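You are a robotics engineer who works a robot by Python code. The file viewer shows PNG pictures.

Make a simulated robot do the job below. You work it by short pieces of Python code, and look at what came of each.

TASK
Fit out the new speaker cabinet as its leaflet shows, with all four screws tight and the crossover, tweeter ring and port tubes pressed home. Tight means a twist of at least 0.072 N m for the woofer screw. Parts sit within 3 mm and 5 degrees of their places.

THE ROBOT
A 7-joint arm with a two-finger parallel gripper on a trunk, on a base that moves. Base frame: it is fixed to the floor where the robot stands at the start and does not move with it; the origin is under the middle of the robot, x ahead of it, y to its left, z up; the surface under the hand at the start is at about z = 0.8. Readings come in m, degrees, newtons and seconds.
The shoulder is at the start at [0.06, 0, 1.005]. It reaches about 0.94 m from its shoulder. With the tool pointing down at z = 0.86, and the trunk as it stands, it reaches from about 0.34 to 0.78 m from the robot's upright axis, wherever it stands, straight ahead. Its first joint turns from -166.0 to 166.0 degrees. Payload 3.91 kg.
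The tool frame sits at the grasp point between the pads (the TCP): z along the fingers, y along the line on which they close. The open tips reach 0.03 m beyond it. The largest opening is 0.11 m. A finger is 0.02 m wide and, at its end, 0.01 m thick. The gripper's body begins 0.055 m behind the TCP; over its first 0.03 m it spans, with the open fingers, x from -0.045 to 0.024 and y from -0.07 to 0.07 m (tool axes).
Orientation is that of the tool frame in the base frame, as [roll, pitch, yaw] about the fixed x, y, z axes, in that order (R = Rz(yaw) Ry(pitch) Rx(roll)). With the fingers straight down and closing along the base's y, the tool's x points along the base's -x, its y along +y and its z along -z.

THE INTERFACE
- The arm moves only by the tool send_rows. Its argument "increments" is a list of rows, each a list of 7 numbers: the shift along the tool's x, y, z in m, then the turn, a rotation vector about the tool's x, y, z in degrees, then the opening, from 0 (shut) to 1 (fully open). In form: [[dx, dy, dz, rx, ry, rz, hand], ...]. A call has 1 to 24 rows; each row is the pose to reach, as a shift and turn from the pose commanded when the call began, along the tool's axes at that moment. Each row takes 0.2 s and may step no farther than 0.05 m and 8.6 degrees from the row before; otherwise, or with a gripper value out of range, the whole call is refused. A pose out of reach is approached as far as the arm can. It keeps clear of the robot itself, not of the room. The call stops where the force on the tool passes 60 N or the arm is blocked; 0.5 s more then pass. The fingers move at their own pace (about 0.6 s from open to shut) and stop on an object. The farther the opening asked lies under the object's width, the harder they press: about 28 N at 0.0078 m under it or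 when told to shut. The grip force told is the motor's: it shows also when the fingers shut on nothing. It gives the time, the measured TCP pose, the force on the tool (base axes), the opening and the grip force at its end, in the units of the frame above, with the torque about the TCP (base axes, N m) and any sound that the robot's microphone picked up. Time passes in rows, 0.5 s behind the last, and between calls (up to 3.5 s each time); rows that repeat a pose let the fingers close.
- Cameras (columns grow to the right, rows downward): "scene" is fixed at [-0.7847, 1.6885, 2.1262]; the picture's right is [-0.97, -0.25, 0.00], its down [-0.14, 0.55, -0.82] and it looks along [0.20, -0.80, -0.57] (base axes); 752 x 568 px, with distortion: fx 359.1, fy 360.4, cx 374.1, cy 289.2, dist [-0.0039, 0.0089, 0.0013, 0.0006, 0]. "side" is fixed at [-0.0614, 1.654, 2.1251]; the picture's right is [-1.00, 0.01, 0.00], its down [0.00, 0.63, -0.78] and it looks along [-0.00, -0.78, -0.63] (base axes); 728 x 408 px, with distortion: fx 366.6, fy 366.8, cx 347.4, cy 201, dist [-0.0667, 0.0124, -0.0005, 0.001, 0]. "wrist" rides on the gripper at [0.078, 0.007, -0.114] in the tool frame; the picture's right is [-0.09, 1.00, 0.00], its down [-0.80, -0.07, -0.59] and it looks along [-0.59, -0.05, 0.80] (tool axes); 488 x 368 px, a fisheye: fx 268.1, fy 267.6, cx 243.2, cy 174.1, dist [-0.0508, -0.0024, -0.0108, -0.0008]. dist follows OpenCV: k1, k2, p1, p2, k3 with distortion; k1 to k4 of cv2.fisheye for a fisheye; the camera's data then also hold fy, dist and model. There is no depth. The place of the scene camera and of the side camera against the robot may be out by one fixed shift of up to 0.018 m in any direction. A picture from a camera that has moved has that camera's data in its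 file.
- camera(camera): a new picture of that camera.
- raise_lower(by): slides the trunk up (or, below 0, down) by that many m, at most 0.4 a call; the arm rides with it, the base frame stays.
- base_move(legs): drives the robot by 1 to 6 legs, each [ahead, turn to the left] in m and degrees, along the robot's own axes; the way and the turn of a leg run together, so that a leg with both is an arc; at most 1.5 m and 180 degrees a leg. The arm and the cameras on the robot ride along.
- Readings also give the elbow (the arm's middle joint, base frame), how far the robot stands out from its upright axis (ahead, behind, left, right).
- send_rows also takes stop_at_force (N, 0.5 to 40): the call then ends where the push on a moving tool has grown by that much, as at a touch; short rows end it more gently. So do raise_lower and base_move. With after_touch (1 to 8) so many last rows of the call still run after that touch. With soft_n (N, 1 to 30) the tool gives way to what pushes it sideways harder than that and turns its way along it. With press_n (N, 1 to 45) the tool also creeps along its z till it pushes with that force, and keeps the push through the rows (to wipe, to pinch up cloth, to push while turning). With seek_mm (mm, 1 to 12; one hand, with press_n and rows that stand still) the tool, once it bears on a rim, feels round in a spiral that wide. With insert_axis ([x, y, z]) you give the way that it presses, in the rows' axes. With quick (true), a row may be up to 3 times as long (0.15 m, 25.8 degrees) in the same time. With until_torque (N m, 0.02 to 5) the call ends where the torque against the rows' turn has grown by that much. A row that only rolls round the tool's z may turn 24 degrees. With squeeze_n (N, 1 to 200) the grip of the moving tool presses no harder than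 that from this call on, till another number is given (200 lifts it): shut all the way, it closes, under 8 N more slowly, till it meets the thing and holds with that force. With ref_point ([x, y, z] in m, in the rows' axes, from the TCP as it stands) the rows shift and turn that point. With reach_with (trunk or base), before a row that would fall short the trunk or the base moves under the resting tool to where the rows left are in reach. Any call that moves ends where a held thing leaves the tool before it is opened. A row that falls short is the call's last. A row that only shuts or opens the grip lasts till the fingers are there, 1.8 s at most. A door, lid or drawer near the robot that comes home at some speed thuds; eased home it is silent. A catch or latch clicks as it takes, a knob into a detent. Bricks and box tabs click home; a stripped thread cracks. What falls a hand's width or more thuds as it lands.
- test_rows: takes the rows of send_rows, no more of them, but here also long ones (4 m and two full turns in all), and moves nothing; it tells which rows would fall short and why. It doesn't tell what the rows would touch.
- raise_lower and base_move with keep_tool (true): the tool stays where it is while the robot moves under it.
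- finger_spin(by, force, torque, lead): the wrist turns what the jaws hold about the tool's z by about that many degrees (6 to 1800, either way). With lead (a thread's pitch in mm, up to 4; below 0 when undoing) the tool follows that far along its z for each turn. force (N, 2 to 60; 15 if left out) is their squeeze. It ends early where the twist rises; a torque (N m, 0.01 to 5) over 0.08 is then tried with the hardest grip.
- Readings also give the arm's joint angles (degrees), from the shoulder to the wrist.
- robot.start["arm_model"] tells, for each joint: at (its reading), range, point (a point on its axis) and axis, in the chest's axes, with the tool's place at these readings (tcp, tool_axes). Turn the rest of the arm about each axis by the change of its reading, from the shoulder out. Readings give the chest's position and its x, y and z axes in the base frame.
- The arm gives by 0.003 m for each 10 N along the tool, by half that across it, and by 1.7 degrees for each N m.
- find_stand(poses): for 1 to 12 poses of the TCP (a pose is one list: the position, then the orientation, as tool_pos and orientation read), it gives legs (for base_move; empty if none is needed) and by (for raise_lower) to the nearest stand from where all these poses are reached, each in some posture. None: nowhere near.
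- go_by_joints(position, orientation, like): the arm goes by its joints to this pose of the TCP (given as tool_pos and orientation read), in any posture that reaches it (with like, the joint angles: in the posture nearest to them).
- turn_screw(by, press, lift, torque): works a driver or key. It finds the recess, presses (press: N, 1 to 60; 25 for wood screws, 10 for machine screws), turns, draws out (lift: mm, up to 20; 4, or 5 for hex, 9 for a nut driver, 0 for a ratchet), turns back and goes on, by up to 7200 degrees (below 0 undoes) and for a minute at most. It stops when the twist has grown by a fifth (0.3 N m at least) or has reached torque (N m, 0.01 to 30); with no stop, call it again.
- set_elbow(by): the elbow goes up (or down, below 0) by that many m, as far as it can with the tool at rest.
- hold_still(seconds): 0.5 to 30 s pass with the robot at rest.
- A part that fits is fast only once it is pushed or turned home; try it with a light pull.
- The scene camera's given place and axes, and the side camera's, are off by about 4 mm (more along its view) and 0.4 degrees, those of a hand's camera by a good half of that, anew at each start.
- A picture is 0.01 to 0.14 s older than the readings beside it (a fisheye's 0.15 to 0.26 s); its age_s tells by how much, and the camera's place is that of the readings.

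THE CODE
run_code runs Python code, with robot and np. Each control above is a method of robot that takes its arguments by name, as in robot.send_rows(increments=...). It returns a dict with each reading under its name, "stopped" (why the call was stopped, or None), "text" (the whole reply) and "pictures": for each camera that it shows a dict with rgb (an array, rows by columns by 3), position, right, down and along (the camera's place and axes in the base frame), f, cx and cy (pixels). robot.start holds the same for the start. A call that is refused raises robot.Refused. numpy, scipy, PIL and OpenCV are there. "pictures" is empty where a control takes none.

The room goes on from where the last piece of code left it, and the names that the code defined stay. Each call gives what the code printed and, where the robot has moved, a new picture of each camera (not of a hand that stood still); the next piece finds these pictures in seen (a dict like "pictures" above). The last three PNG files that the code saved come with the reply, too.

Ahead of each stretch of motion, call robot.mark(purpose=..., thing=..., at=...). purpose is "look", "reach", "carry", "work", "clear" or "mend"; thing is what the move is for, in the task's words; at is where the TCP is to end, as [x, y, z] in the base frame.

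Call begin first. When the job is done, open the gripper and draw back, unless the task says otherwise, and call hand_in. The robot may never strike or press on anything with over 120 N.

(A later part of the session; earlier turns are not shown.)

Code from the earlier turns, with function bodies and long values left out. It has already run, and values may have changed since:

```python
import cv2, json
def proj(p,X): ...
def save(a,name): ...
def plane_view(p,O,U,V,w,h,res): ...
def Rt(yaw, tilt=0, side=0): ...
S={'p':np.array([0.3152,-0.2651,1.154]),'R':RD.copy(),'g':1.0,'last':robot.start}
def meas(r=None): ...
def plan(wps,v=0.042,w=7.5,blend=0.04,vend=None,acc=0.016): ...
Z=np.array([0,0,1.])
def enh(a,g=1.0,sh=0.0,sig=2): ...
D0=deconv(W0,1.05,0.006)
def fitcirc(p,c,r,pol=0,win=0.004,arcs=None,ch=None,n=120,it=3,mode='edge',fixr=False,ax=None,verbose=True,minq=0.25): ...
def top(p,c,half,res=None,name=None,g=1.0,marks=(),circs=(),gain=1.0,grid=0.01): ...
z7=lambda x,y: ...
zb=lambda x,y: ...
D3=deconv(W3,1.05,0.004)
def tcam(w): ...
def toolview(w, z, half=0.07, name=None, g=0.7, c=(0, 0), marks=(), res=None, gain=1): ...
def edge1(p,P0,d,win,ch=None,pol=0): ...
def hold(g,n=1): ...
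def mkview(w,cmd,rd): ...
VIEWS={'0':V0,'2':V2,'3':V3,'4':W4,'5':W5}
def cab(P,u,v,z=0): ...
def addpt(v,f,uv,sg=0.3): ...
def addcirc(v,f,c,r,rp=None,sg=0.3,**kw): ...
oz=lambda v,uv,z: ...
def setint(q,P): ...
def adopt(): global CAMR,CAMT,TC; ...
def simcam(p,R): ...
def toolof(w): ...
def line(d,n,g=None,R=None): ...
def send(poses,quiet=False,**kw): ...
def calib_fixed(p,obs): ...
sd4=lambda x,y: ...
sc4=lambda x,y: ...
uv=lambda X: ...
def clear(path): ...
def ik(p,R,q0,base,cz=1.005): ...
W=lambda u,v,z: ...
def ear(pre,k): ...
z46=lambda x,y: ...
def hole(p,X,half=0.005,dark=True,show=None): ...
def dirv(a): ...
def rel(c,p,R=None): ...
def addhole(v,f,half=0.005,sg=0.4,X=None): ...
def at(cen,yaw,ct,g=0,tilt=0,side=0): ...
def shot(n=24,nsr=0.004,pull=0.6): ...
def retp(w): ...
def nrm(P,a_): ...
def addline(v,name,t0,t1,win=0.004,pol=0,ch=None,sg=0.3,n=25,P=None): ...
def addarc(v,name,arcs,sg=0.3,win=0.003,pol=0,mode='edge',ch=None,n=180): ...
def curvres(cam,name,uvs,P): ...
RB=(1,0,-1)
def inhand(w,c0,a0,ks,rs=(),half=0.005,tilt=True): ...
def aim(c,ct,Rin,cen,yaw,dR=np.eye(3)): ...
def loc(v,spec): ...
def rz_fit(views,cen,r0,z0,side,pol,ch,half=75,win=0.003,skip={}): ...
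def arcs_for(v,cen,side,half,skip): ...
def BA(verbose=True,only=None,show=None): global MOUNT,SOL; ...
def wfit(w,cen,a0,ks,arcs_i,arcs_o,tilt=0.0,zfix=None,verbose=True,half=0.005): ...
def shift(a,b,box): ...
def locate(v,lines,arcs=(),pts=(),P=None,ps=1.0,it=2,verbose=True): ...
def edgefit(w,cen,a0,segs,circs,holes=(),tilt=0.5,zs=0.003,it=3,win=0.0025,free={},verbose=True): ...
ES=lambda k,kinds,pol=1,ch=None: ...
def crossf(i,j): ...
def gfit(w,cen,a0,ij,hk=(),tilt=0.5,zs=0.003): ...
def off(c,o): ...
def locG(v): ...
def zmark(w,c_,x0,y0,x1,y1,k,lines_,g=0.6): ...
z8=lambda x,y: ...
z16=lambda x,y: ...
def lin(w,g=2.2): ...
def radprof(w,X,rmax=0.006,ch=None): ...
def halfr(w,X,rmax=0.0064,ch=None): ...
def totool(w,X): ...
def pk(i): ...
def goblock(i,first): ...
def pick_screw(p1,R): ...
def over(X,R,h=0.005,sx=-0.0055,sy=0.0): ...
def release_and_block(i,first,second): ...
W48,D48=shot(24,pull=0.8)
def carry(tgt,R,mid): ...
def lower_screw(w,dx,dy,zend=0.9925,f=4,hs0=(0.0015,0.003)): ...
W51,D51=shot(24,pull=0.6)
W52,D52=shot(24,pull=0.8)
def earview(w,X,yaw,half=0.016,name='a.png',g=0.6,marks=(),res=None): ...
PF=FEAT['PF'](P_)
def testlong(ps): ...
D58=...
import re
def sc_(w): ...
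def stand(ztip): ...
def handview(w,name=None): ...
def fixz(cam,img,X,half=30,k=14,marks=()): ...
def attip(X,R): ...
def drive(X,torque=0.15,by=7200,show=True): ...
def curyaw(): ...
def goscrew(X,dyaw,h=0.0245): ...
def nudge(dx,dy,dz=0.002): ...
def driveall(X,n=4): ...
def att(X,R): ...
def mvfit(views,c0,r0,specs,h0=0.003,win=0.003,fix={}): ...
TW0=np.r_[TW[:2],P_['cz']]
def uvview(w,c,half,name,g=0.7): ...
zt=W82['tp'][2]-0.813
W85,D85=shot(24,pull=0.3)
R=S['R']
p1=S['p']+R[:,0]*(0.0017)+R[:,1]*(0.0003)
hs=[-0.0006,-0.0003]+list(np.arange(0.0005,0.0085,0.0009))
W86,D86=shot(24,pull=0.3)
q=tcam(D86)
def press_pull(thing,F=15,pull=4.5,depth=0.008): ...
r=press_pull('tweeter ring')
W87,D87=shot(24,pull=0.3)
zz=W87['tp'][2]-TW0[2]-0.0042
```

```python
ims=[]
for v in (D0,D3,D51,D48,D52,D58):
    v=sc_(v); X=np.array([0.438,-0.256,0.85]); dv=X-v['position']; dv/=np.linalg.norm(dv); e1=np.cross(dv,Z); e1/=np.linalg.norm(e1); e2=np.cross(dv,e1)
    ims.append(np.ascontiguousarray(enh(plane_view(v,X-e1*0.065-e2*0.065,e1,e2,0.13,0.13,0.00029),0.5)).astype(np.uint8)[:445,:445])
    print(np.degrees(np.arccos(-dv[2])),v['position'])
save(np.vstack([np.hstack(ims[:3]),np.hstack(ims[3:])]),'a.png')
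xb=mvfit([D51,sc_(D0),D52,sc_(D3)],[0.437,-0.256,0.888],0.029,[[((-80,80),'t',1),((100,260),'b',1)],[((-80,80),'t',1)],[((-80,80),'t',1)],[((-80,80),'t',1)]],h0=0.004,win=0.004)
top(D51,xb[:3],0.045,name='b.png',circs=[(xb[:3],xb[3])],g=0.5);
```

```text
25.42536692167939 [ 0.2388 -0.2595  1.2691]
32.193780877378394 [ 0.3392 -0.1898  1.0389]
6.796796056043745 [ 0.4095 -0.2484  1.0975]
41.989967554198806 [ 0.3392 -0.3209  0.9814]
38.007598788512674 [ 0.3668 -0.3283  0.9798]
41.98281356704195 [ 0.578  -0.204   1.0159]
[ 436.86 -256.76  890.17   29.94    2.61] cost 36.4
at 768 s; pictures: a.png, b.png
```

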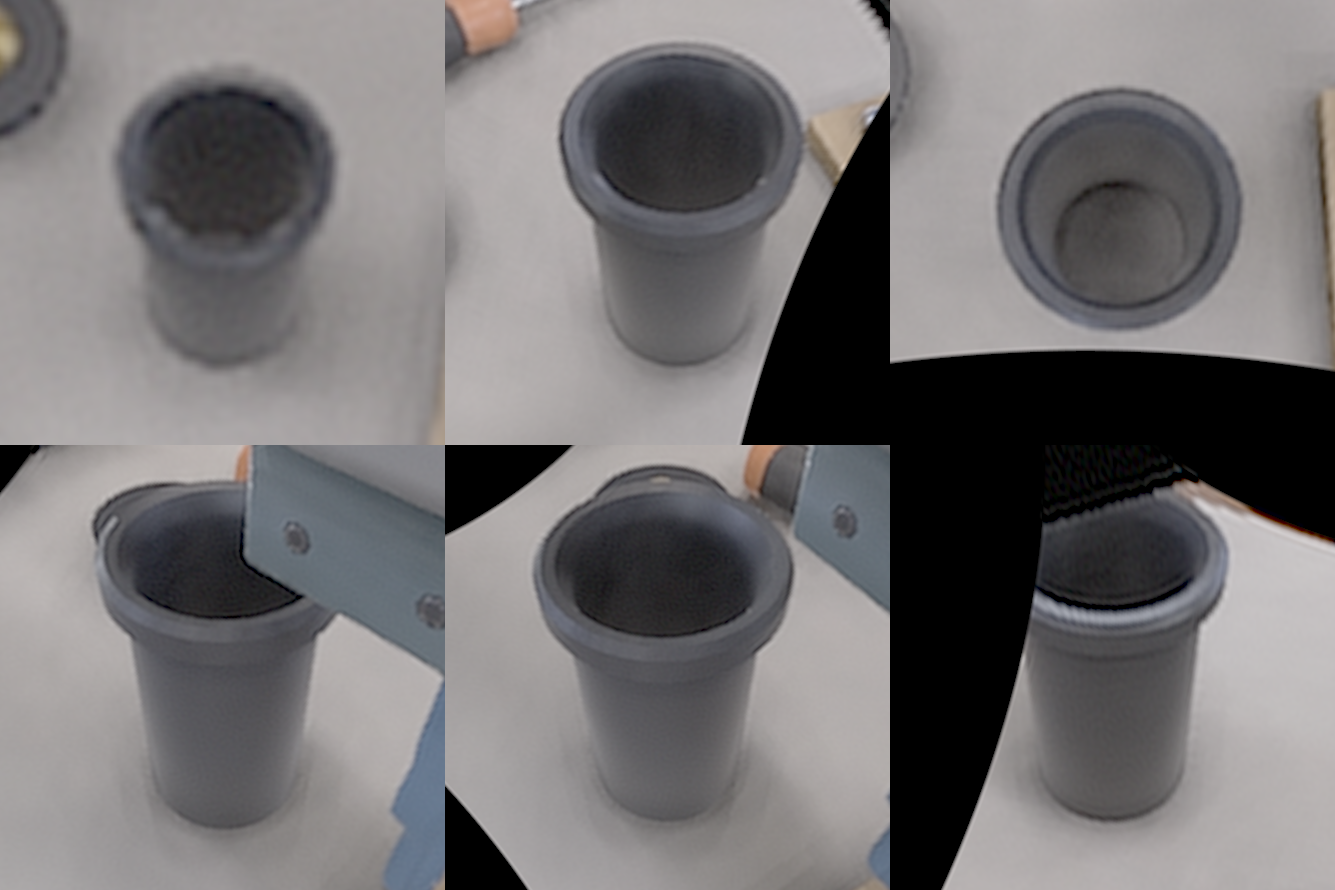

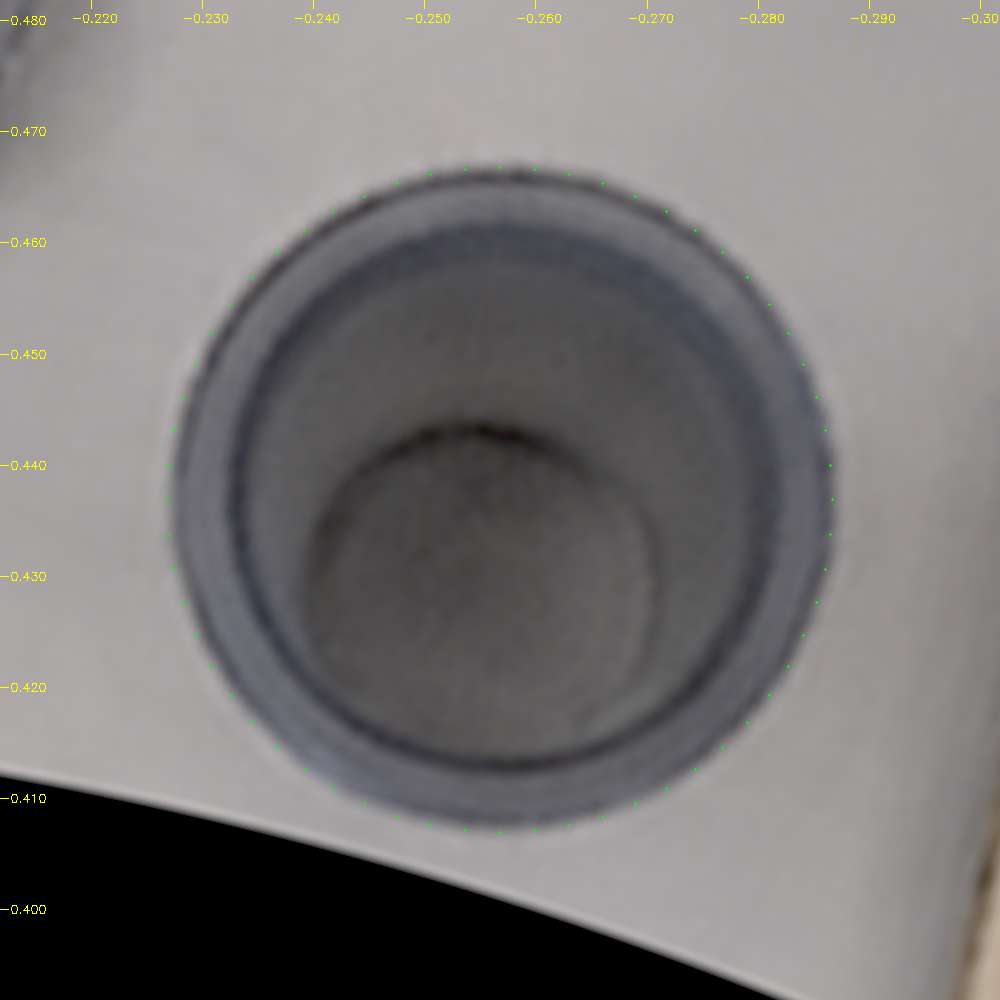

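```python
p0,R0=S['p'].copy(),S['R'].copy()
TR=np.array([0.4369,-0.2568,0.8905]); Rf=Rt(25)
pre=[(p0,R0,0.70),(p0+Z*0.004,R0,0.72),(p0+Z*0.016,R0,0.72),(p0+Z*0.032,R0,0.72)]
robot.mark(purpose='clear',thing='tweeter ring',at=(p0+Z*0.032).tolist())
r=send(pre,quiet=True)
W88,D88=shot(16,pull=0.5)
top(D88,TW0+Z*0.012,0.05,name='b.png',g=0.6)
ph=TR+Z*0.055
ps=plan([((0.495,0.03,1.04),Rf,0.72),((0.46,-0.16,1.02),Rf,0.72),(ph+Z*0.025,Rf,0.72),(ph,Rf,0.72)]); ps+=[ps[-1]]*2
ext=[(TR+Z*0.025,Rf,0),(TR+Z*0.19,Rf,0),(PF+np.array([0.01,-0.1,0.14]),Rf,0),(PF+Z*0.13,Rf,0),(PF+Z*0.03,Rf,0)]
assert testlong(ps+ext)
robot.mark(purpose='reach',thing='port tube',at=(TR+Z*0.025).tolist())
r=send(ps)
W89,D89=shot(24,pull=0.7)
xb2=mvfit([D89,D51,D52,sc_(D3)],TR,0.030,[[((-60,60),'t',1)],[((-80,80),'t',1),((100,260),'b',1)],[((-80,80),'t',1)],[((-80,80),'t',1)]],h0=0.004,win=0.003)
top(D89,xb2[:3],0.05,name='a.png',circs=[(xb2[:3],xb2[3]),(xb2[:3]-Z*0.007,xb2[3]),(np.r_[xb2[:2],0.801],0.0235)],marks=[np.r_[W89['tp'][:2],xb2[2]]],g=0.5);
```

```text
pose [0.4995 0.0874 1.0203] [-179.94   -0.15 -159.81] meas-cmd [-0.7354 -1.3118 -0.6895] [0.   0.05 0.06]
18 rows every row is in reach
time_s: 772.4 | tool_pos: [0.4376, -0.2546, 0.9423] | orientation: [179.9, 0.2, -154.9] | force: [0.2, -0.4, 0.1] | mean force: [-0.19, -0.33, -0.74] | torque: [0.0, 0.02, -0.03] | opening: 0.0788 | finger_force: 0.0 | joint angles: [85.3, 25.4, -50.0, 114.4, 25.0, 51.5, -95.1] | joints allow a turn about the tool's z of: [300.0, -90.0] | robot x, y, heading: [0.131, 0.0062, 78.3]
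  cmd [ 0.4369 -0.2568  0.9455] err [ 0.7  2.2 -3.2]
pose [ 0.4369 -0.255   0.9428] [ 179.96    0.19 -154.97] meas-cmd [ 0.0293  1.7965 -2.7314] [ 0.12 -0.15  0.03]
[ 436.09 -257.09  893.46   29.49    3.4 ] cost 26.7
at 772 s; pictures: scene, wrist, side, b.png, a.png
```

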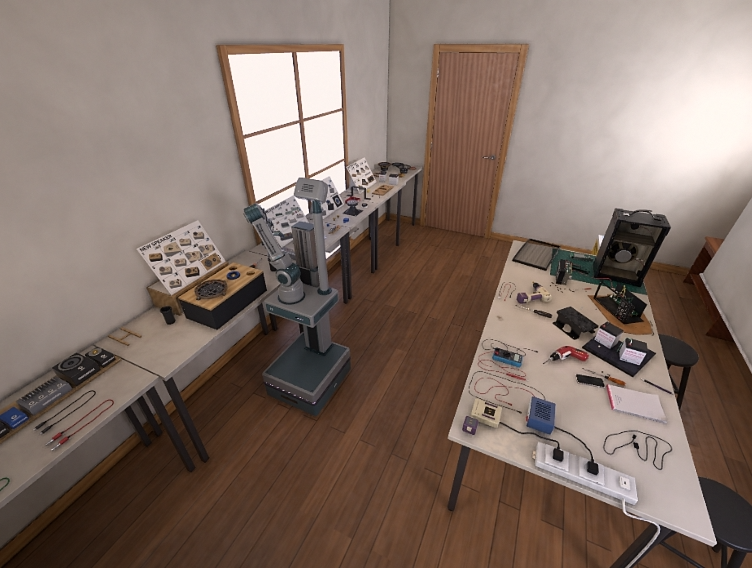

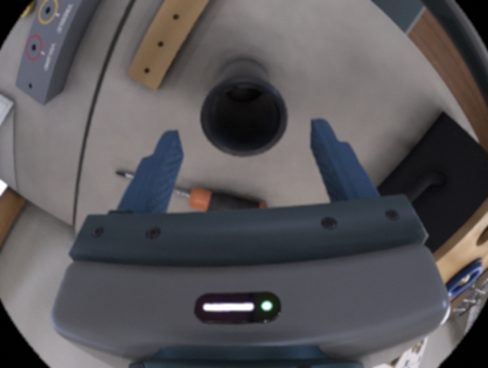

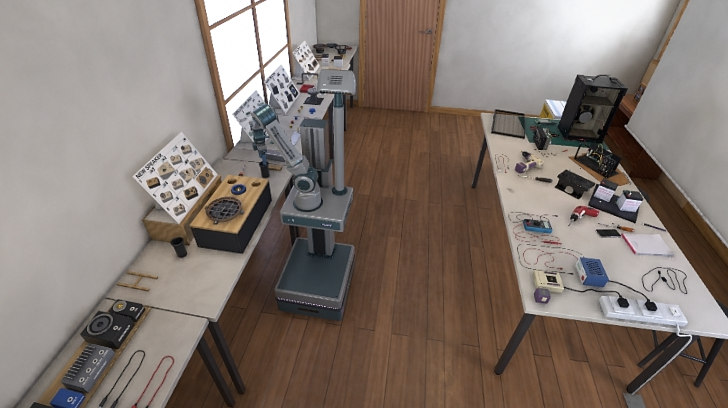

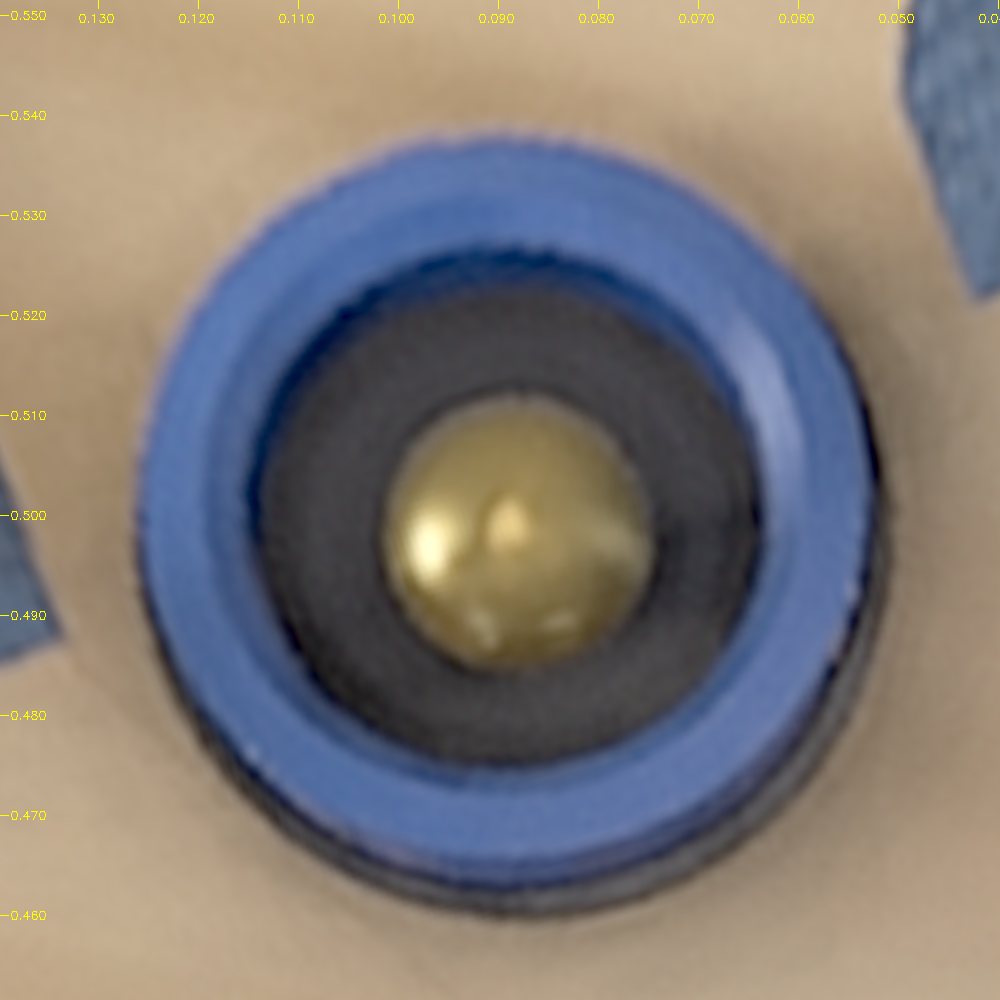

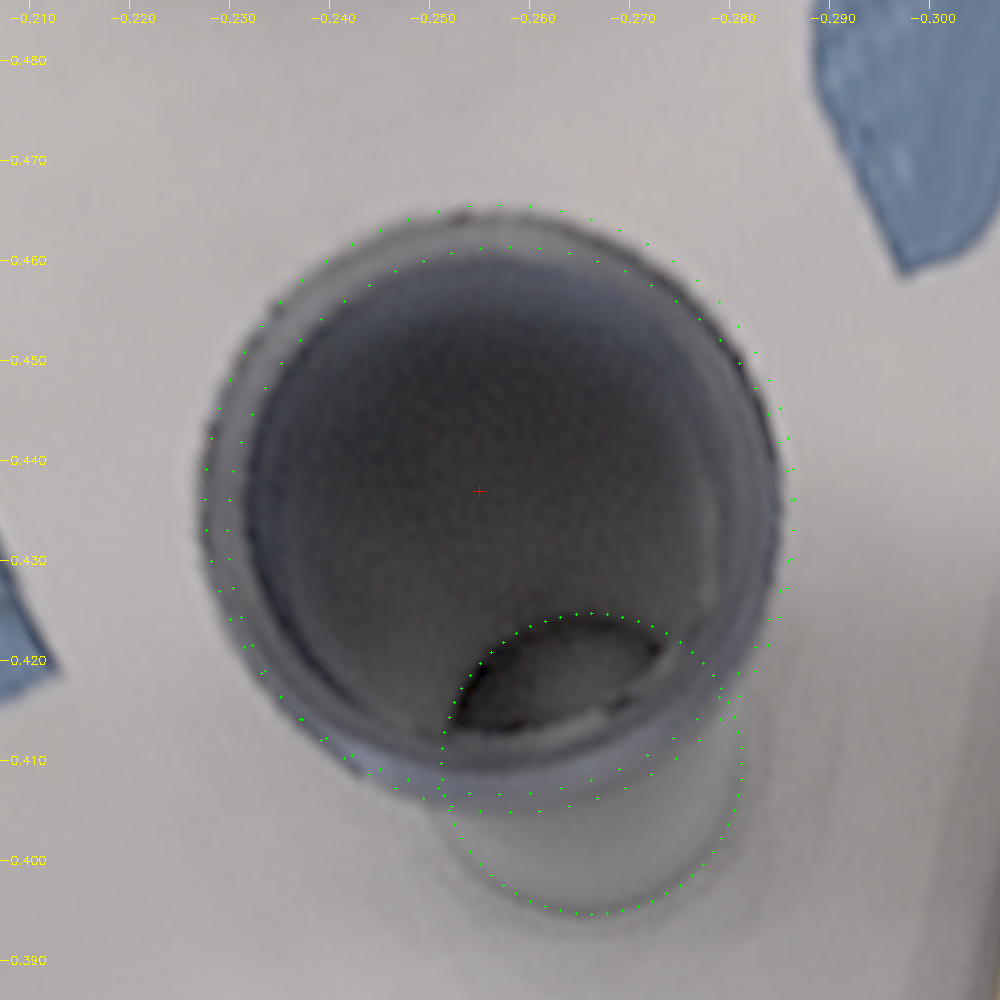

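```python
ims=[]; C=np.array([0.4368,-0.2565,0])
for v in (D52,D48,sc_(D3),D58):
    e=np.r_[(v['position']-C)[:2],0]; e/=np.linalg.norm(e); t=np.cross(Z,e)
    O=C+e*0.0302-t*0.01+Z*0.905
    a=np.ascontiguousarray(enh(plane_view(v,O,t,-Z,0.02,0.05,0.00006)*1.6,0.6)).astype(np.uint8)[:830,:330]
    for z in np.arange(0.86,0.905,0.005):
        i=int((0.905-z)/0.00006); cv2.line(a,(0,i),(30,i),(255,255,0),1); cv2.putText(a,'%.3f'%z,(32,i+4),0,0.45,(255,255,0),1)
    ims.append(a)
save(np.hstack(ims),'a.png')
```

```text
at 772 s; pictures: a.png
```

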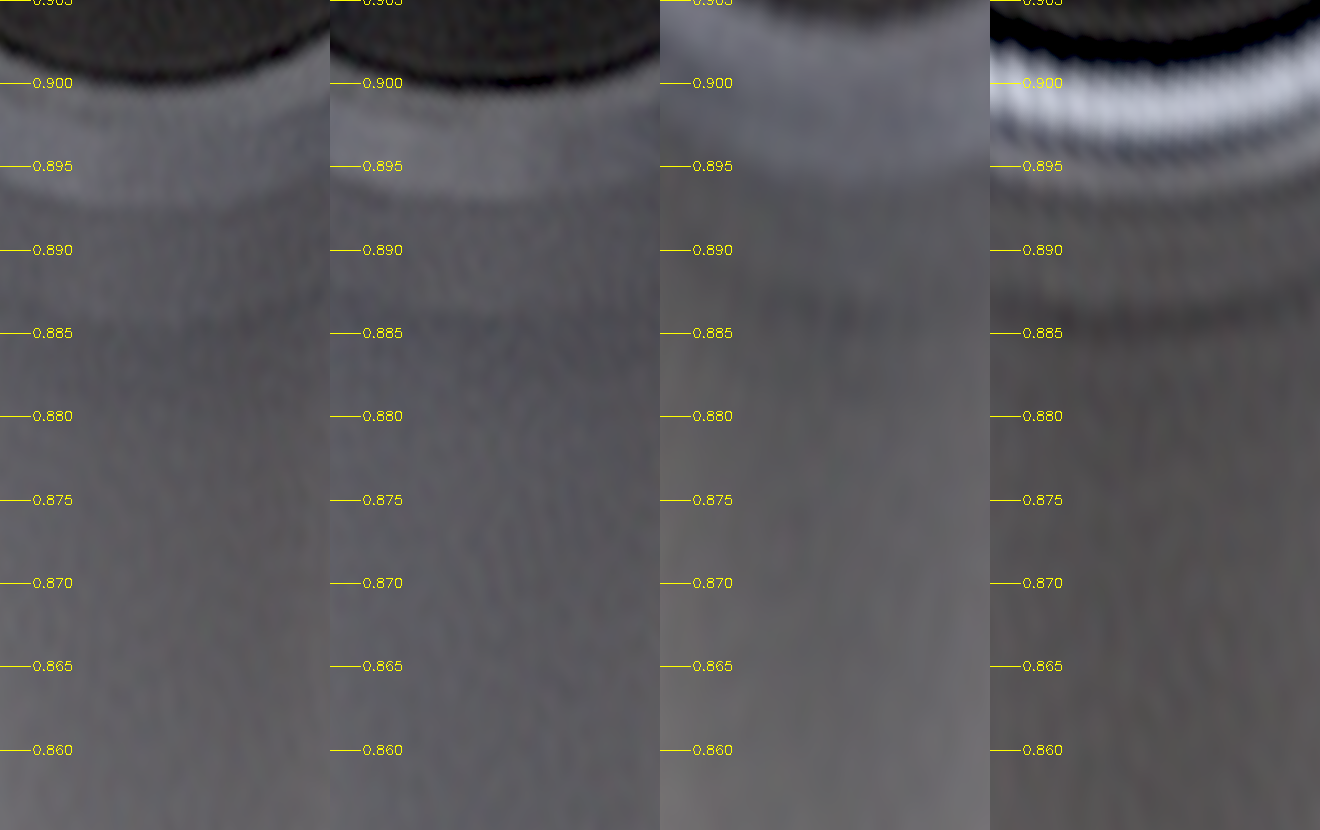

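```python
def grip_tube(w,xy,zt=0.9172):
    tg=np.r_[xy,zt]; pc=S['p']+(tg-w['tp']); R=S['R']
    ps=plan([(pc+Z*0.012,R,0.68),(pc,R,0.63)],vend=0.004,acc=0.01); ps+=[ps[-1]]
    r=send(ps,quiet=True)
    w2,d2=shot(8,pull=0)
    e=tg-w2['tp']; print('left',e*1000)
    pc=pc+Z*e[2]*0.8 if abs(e[2])>0.0008 else pc
    r=send([(pc,R,0.62)]*(2 if abs(e[2])>0.0008 else 0)+[(pc,R,0)]*3)
    return shot(24,pull=0.6)
W90,D90=grip_tube(W89,(0.4362,-0.2563))
zt=W90['tp'][2]-0.892; zb=W90['tp'][2]-0.801; print(zt,zb)
toolview(D90,zt,0.055,'a.png',c=(0.005,0),marks=[(0,0,zt)],g=0.5)
c1,r1,_=fitcirc(tcam(D90),(0,0,zt),0.0297,pol=1,arcs=[(115,245)],win=0.003)
```

```text
pose [ 0.4366 -0.258   0.9179] [ 179.98    0.11 -154.98] meas-cmd [ 0.4104 -1.1354 -0.159 ] [ 0.02 -0.03  0.01]
left [-0.4016  1.6743 -0.6604]
time_s: 774.3 | tool_pos: [0.4368, -0.257, 0.9179] | orientation: [179.9, 0.2, -154.9] | force: [-1.1, 0.1, -0.6] | mean force: [-0.24, 0.27, 0.2] | torque: [0.03, 0.01, -0.04] | opening: 0.0589 | finger_force: 28.6 | joint angles: [87.6, 27.8, -47.6, 115.7, 27.7, 48.3, -97.5] | joints allow a turn about the tool's z of: [300.0, -110.0] | robot x, y, heading: [0.131, 0.0062, 78.3]
  cmd [ 0.4362 -0.2568  0.918 ] err [ 0.6088 -0.1611 -0.1194]
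pose [ 0.4365 -0.2574  0.9179] [ 179.96    0.11 -154.99] meas-cmd [ 0.3539 -0.6015 -0.1551] [ 0.05 -0.03  0.  ]
0.0258643379207687 0.11686433792076867
circ [0.0002 0.0001 0.0259] r 0.0295 n 43 mad 0.05
at 774 s; pictures: scene, wrist, side, a.png
```

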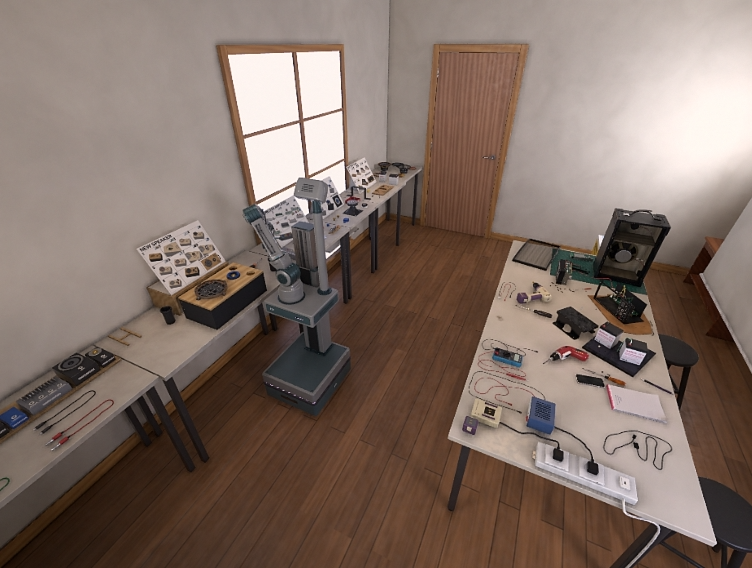

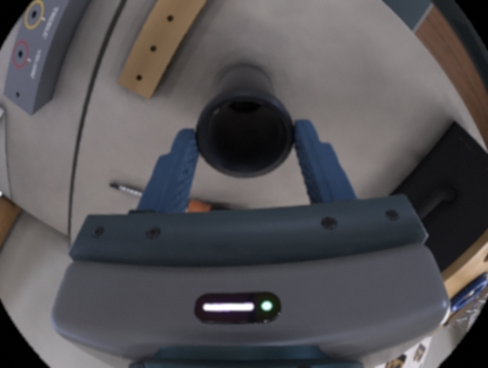

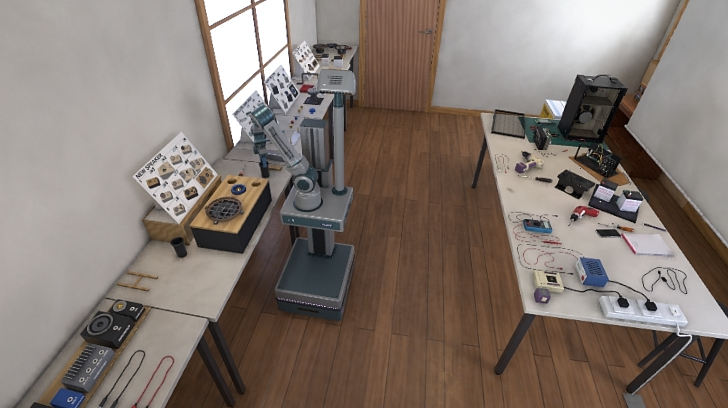

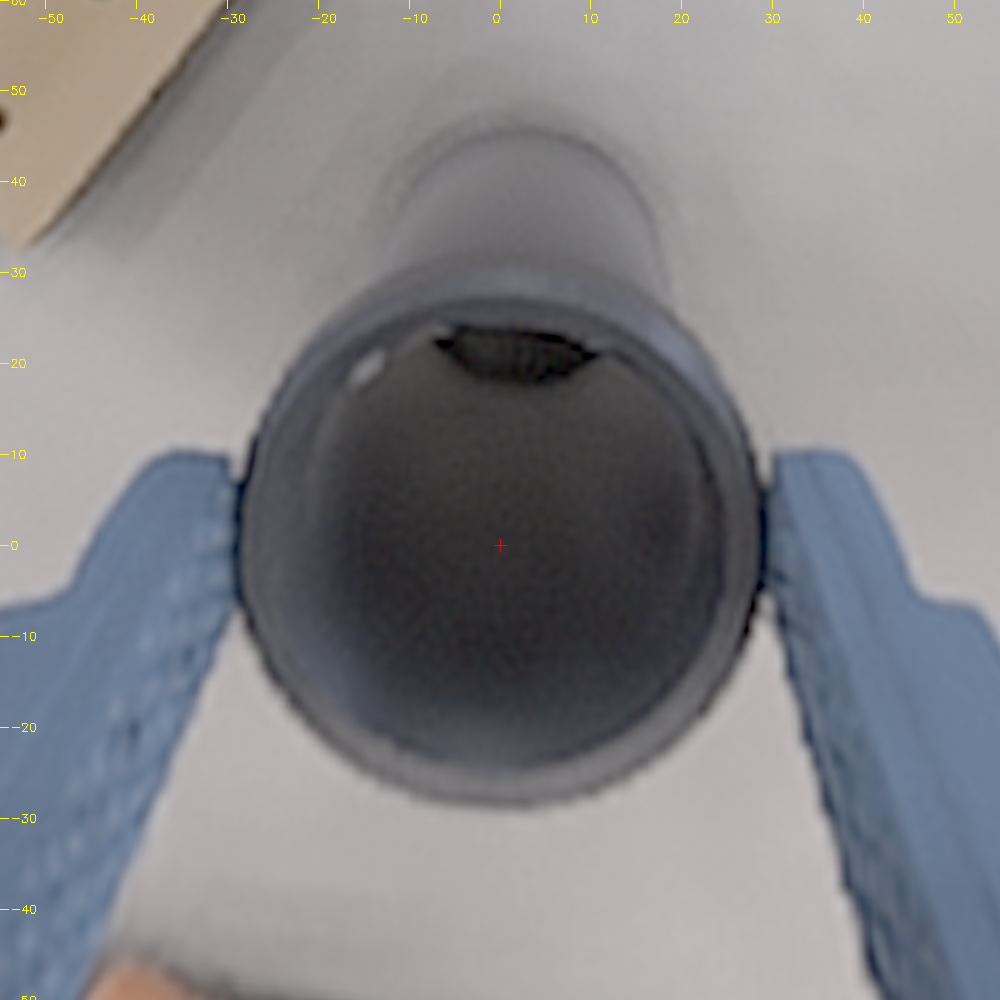

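```python
ZB=zb
p0,R0=S['p'].copy(),S['R'].copy()
tgt=PF+Z*(ZB+0.005)
ps=plan([(p0+Z*0.05,R0),(p0+np.array([0,0.03,0.17]),R0),((0.428,-0.09,1.105),Rf),(tgt+np.array([0,-0.015,0.022]),Rf),(tgt,Rf)],acc=0.012,v=0.038,blend=0.03); ps+=[ps[-1]]*2
assert testlong(ps)
robot.mark(purpose='carry',thing='port tube',at=(PF+Z*0.033).tolist())
r=send(ps)
W91,D91=shot(32,pull=0.5)
def tubecheck(w,d,H,name='a.png'):
    zh=w['tp'][2]-H[2]; q=tcam(d); Ht=totool(w,H)
    toolview(d,zh,0.04,name,c=(0.0,0),marks=[Ht,(0,0,zh)],g=0.55)
    print('hole kin',Ht*1000)
    c1,r1,_=fitcirc(q,(0,0,zt),0.0295,pol=1,arcs=[(115,245)],win=0.003,fixr=True)
    return q,zh
q,zh=tubecheck(W91,D91,PF)
```

```text
16 rows every row is in reach
time_s: 777.6 | tool_pos: [0.42, 0.0328, 1.0725] | orientation: [179.9, 0.2, -154.9] | force: [0.1, -0.5, -0.4] | mean force: [-0.11, 0.08, -0.8] | torque: [0.01, -0.02, 0.01] | opening: 0.0588 | finger_force: 27.5 | joint angles: [52.6, -16.2, -26.6, 127.9, -7.8, 66.7, -21.6] | joints allow a turn about the tool's z of: [210.0, -140.0] | robot x, y, heading: [0.131, 0.0062, 78.3]
  cmd [0.4199 0.0339 1.073 ] err [ 0.0882 -1.0786 -0.5165]
pose [0.4198 0.0334 1.0725] [ 179.98    0.21 -154.99] meas-cmd [-0.1073 -0.43   -0.5622] [ 0.11 -0.18  0.01]
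hole kin [  0.1721   0.3025 121.3024]
circ [ 0.0004 -0.0002  0.0259] r 0.0295 n 37 mad 0.15
at 778 s; pictures: scene, wrist, side, a.png
```

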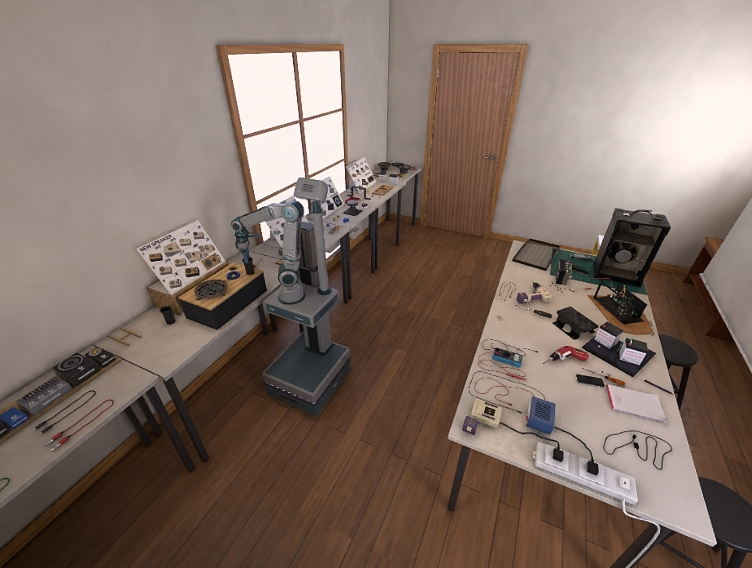

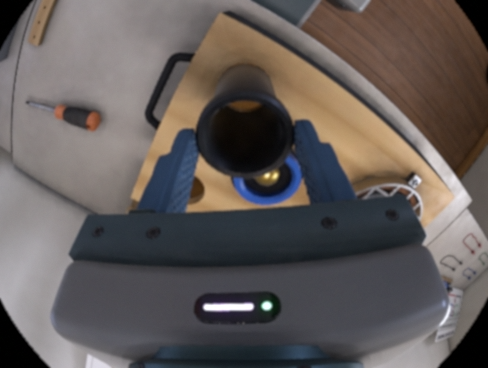

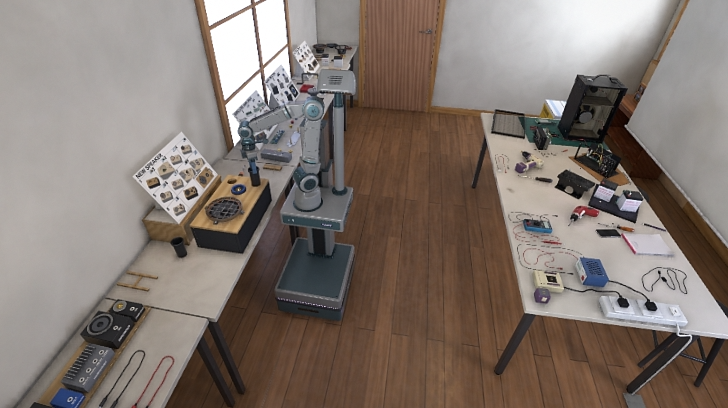

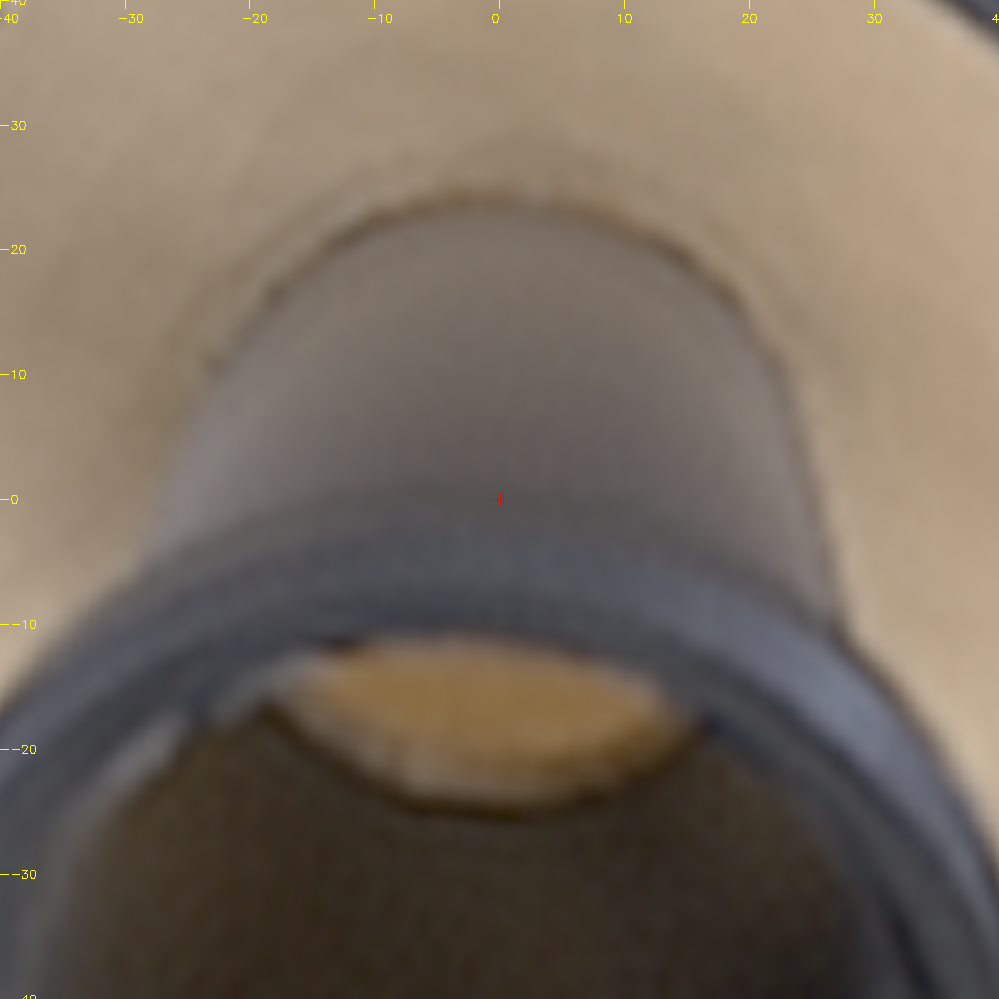

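```python
cb,rb_,_=fitcirc(q,(0,0,ZB),0.0238,pol=1,arcs=[(-70,70)],win=0.002,ch=RB,fixr=True)
cb,rb_,_=fitcirc(q,(0,0,ZB),0.0238,pol=1,arcs=[(-70,70)],win=0.002,ch=RB)
ci,ri,_=fitcirc(q,(0,0,ZB),0.0225,pol=-1,arcs=[(145,215)],win=0.002,fixr=True)
VIEWS['t91']=D91
c=locate('t91',[('near',0.13,0.28,0.3),('right',-0.11,-0.02,0.3)],verbose=True)
print((PF-c['tp2'])@c['tR2']*1000)
```

```text
circ [0.0015 0.0001 0.1169] r 0.0238 n 47 mad 0.39
circ [-0.001  -0.      0.1169] r 0.0258 n 47 mad 0.16
circ [0.0004 0.0004 0.1169] r 0.0225 n 21 mad 0.08
loc [ 0.23  0.79 -0.05] [ 0.05 -0.01 -0.02] [('near', 20, 0.0), ('right', 20, 0.05)] []
[  0.7867  -0.4024 121.2522]
at 778 s; pictures: none, as the robot has not moved
```

```python
R=S['R']; p1=S['p']+R[:,0]*0.0002+R[:,1]*(-0.0002)
hs=[0.0015,0.003,0.0042,0.0054,0.0066,0.008,0.010,0.013]
r=send([(p1-Z*h,R,0) for h in hs],stop_at_force=3)
W92,D92=shot(24,pull=0.3)
q,zh=tubecheck(W92,D92,PF)
```

```text
time_s: 779.6 | tool_pos: [0.4203, 0.0331, 1.0605] | orientation: [179.9, 0.3, -154.9] | force: [0.5, 0.0, 0.2] | torque: [-0.01, 0.01, 0.0] | opening: 0.0588 | finger_force: 27.9 | joint angles: [52.5, -15.5, -27.1, 129.5, -7.7, 64.4, -22.0] | joints allow a turn about the tool's z of: [210.0, -150.0] | robot x, y, heading: [0.131, 0.0062, 78.3]
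  cmd [0.4198 0.0334 1.0597] err [ 0.5386 -0.2978  0.7648]
pose [0.4197 0.033  1.0607] [ 179.94    0.24 -154.97] meas-cmd [-0.0836 -0.4221  0.9394] [ 0.13 -0.15  0.02]
hole kin [ -0.1277   0.6036 109.5246]
circ [ 0.0003 -0.0001  0.0259] r 0.0295 n 37 mad 0.16
at 780 s; pictures: scene, wrist, side, a.png
```

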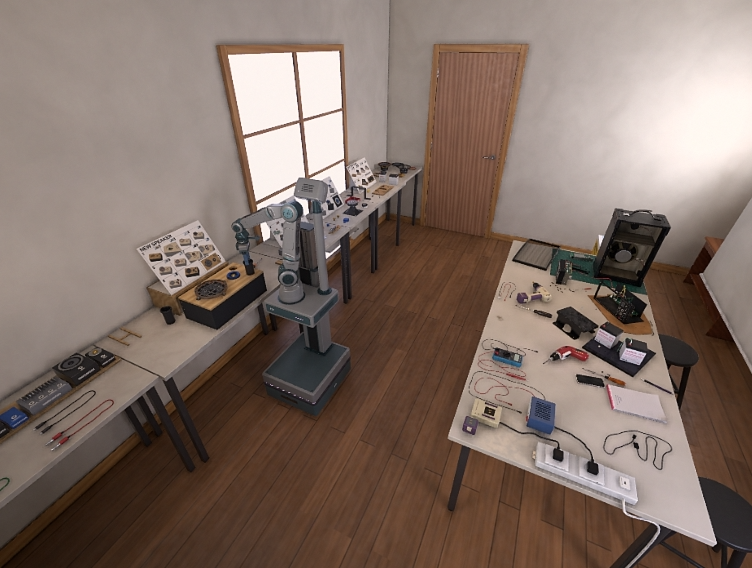

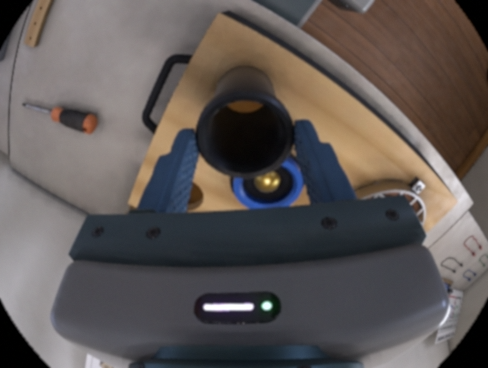

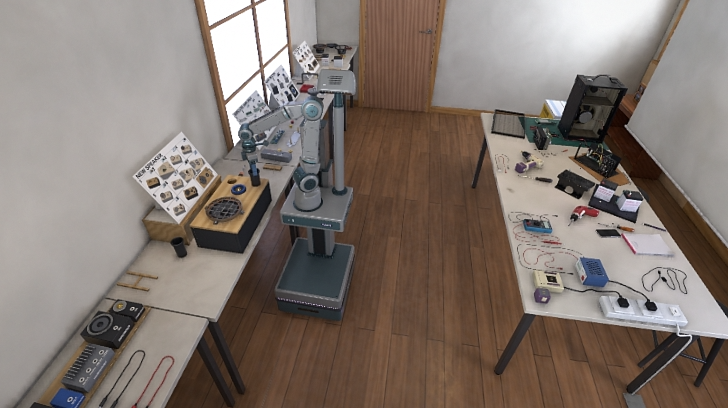

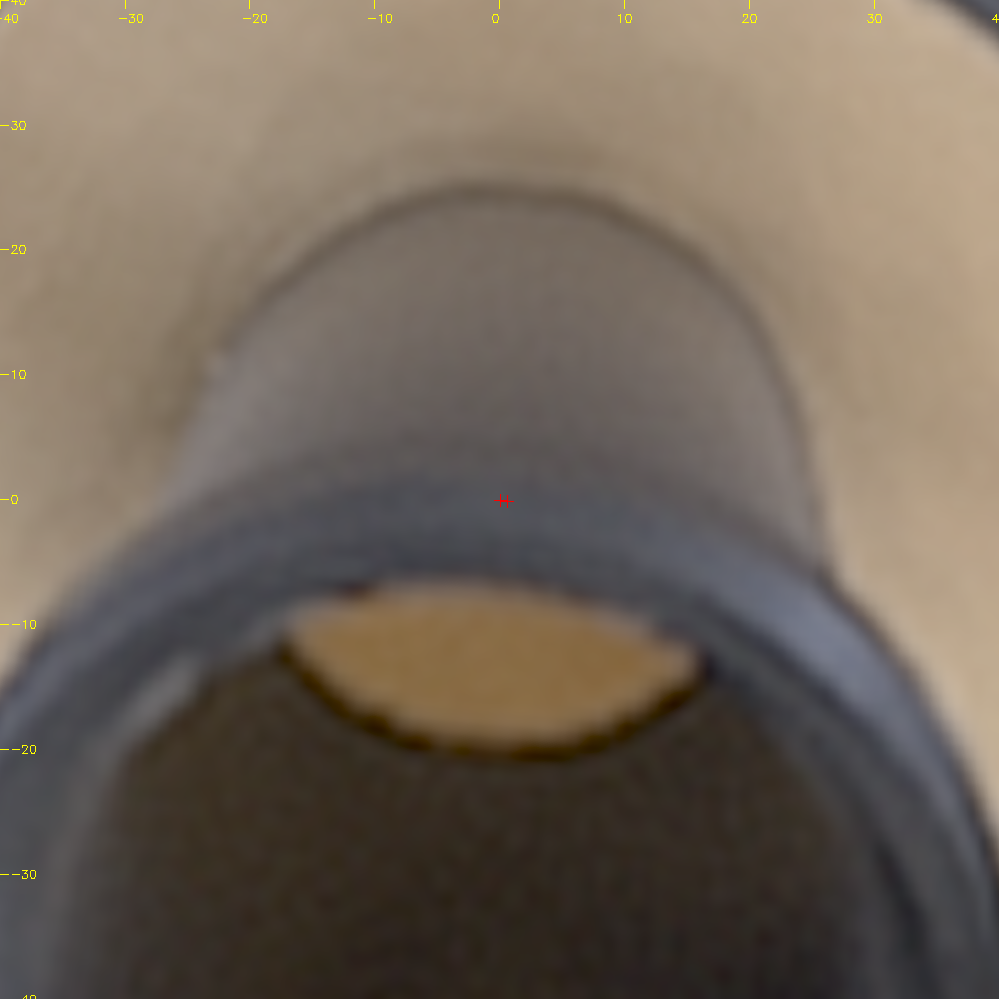

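```python
def slide_in(w,F=7):
    R=S['R']; p1=S['p'].copy(); z0=w['tp'][2]
    zs=list(np.arange(z0-0.004,0.9935,-0.005))+[0.9915,0.989,0.987,0.9855,0.984,0.9825,0.981,0.9795,0.978]
    print(len(zs))
    r=send([(p1+Z*(z-z0),R,0) for z in zs][:24],stop_at_force=F); return r
r=slide_in(W92)
W93,D93=shot(24,pull=0.3)
q,zh=tubecheck(W93,D93,PF)
```

```text
22
time_s: 784.5 | tool_pos: [0.4197, 0.0337, 0.9836] | orientation: [179.9, 0.3, -154.9] | force: [0.3, -0.3, -0.2] | torque: [-0.01, 0.01, 0.03] | opening: 0.0588 | finger_force: 27.5 | joint angles: [52.0, -8.4, -30.7, 137.9, -5.6, 49.2, -25.3] | joints allow a turn about the tool's z of: [200.0, -170.0] | robot x, y, heading: [0.131, 0.0062, 78.3] | heard: snap | stopped in row 22: the force on the tool changed by as much as was asked; the commanded pose now lies on the row's line, as far along as the tool got
  cmd [0.4197 0.0333 0.9836] err [-0.0364  0.4288  0.    ]
pose [0.4202 0.0338 0.9832] [-179.96    0.22 -154.93] meas-cmd [ 0.4551  0.5017 -0.353 ] [ 0.01 -0.14  0.06]
hole kin [ 0.3293  0.2368 32.0936]
circ [0.0002 0.0001 0.0259] r 0.0295 n 43 mad 0.10
at 784 s; pictures: scene, wrist, side, a.png
```

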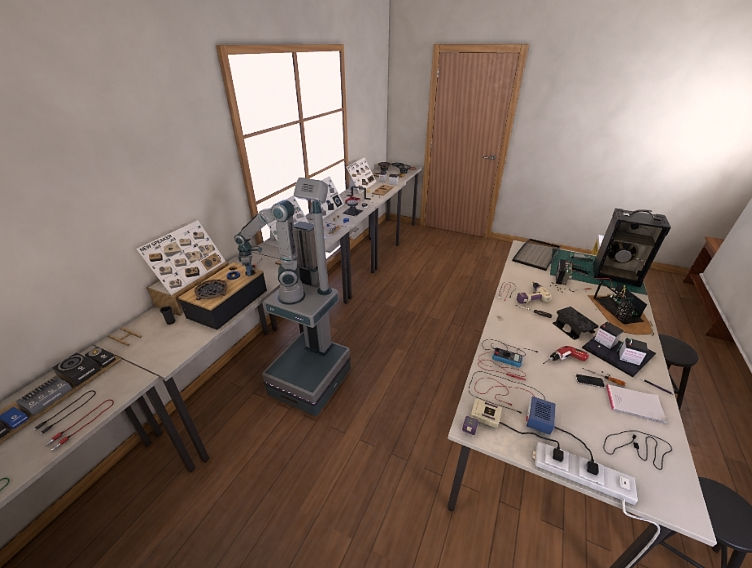

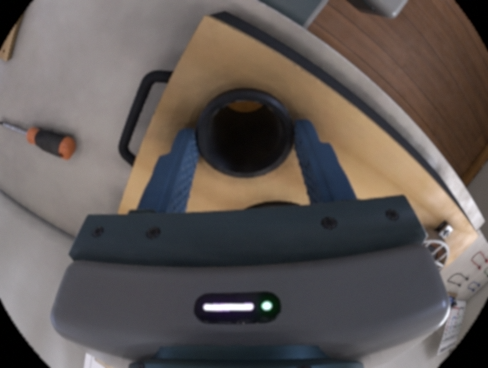

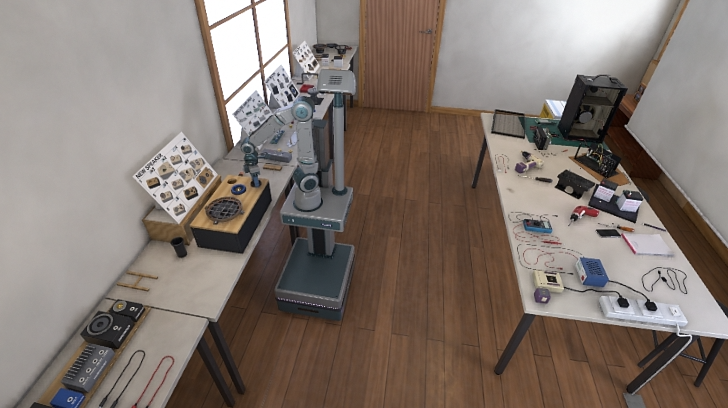

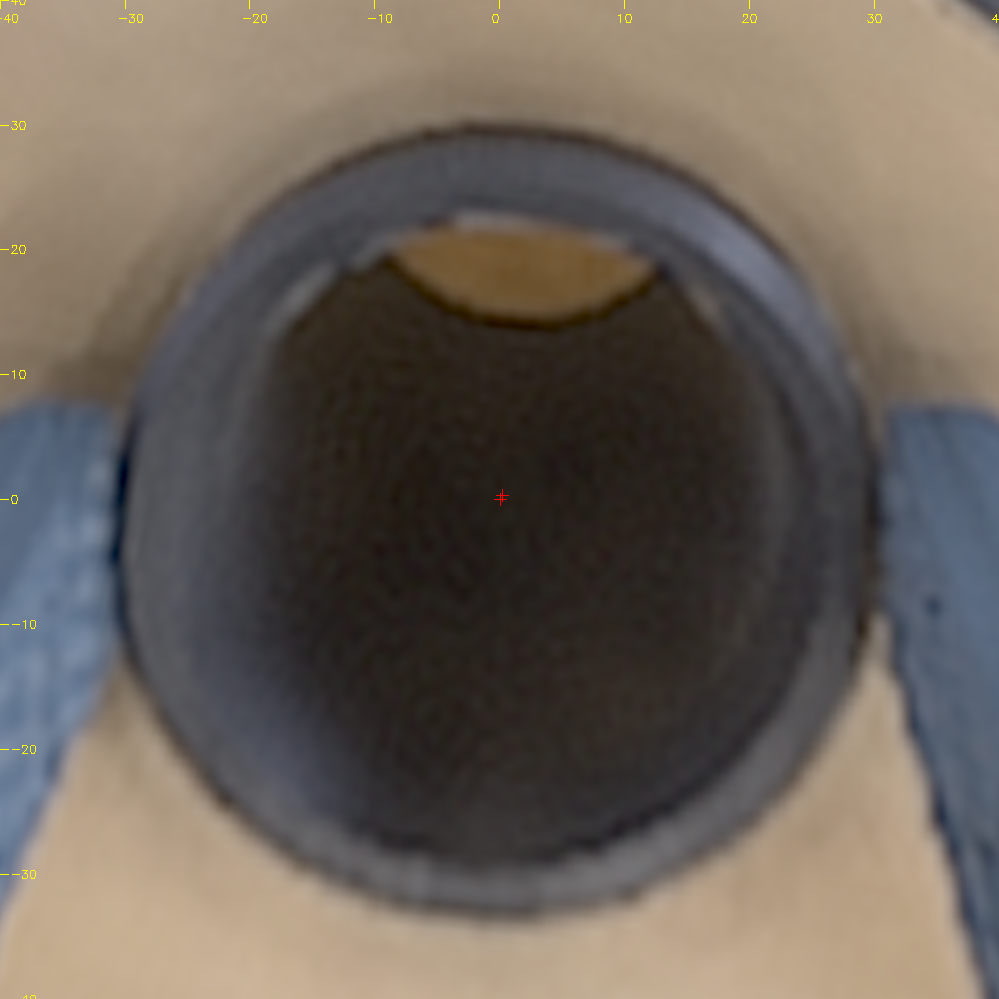

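```python
r=press_pull('port tube')
TL=np.array([0.738,0.412,0.892])
for k,v in list(globals().items()):
    if re.fullmatch(r'D\d+',k) and isinstance(v,dict) and 'rgb' in v and 'tp' in v:
        u=proj(v,TL)[0]; dist=np.linalg.norm(TL-v['position'])
        if (TL-v['position'])@v['along']>0 and 30<u[0]<460 and 25<u[1]<190 and dist<0.42: print(k,u.round(0),v['position'].round(3),round(dist,2))
```

```text
time_s: 786.2 | tool_pos: [0.4197, 0.0337, 0.9836] | orientation: [179.9, 0.3, -154.9] | force: [0.6, 0.4, 1.6] | torque: [0.0, 0.03, -0.02] | opening: 0.0588 | finger_force: 27.7 | joint angles: [52.0, -8.4, -30.7, 137.9, -5.6, 49.3, -25.3] | joints allow a turn about the tool's z of: [200.0, -170.0] | robot x, y, heading: [0.131, 0.0062, 78.3] | stopped in row 6: the force on the tool changed by as much as was asked; the commanded pose now lies on the row's line, as far along as the tool got
  cmd [0.4199 0.0334 0.9835] err [-0.1729  0.2783  0.1059]
time_s: 787.5 | tool_pos: [0.4196, 0.0337, 0.9836] | orientation: [179.9, 0.3, -154.9] | force: [1.2, 0.3, -0.6] | torque: [0.0, 0.0, 0.05] | opening: 0.0588 | finger_force: 28.1 | joint angles: [51.9, -8.4, -30.7, 138.0, -5.6, 49.2, -25.3] | joints allow a turn about the tool's z of: [200.0, -170.0] | robot x, y, heading: [0.131, 0.0062, 78.3] | stopped in row 4: the force on the tool changed by as much as was asked; the commanded pose now lies on the row's line, as far along as the tool got
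  cmd [0.4199 0.0334 0.9836] err [-0.2729  0.2783  0.    ]
z 0.9836 0.9836 0.9836
D8 [133. 123.] [0.565 0.317 1.184] 0.35
D49 [55. 60.] [0.708 0.219 1.12 ] 0.3
D50 [48. 64.] [0.708 0.219 1.108] 0.29
at 787 s; pictures: scene, wrist, side
```

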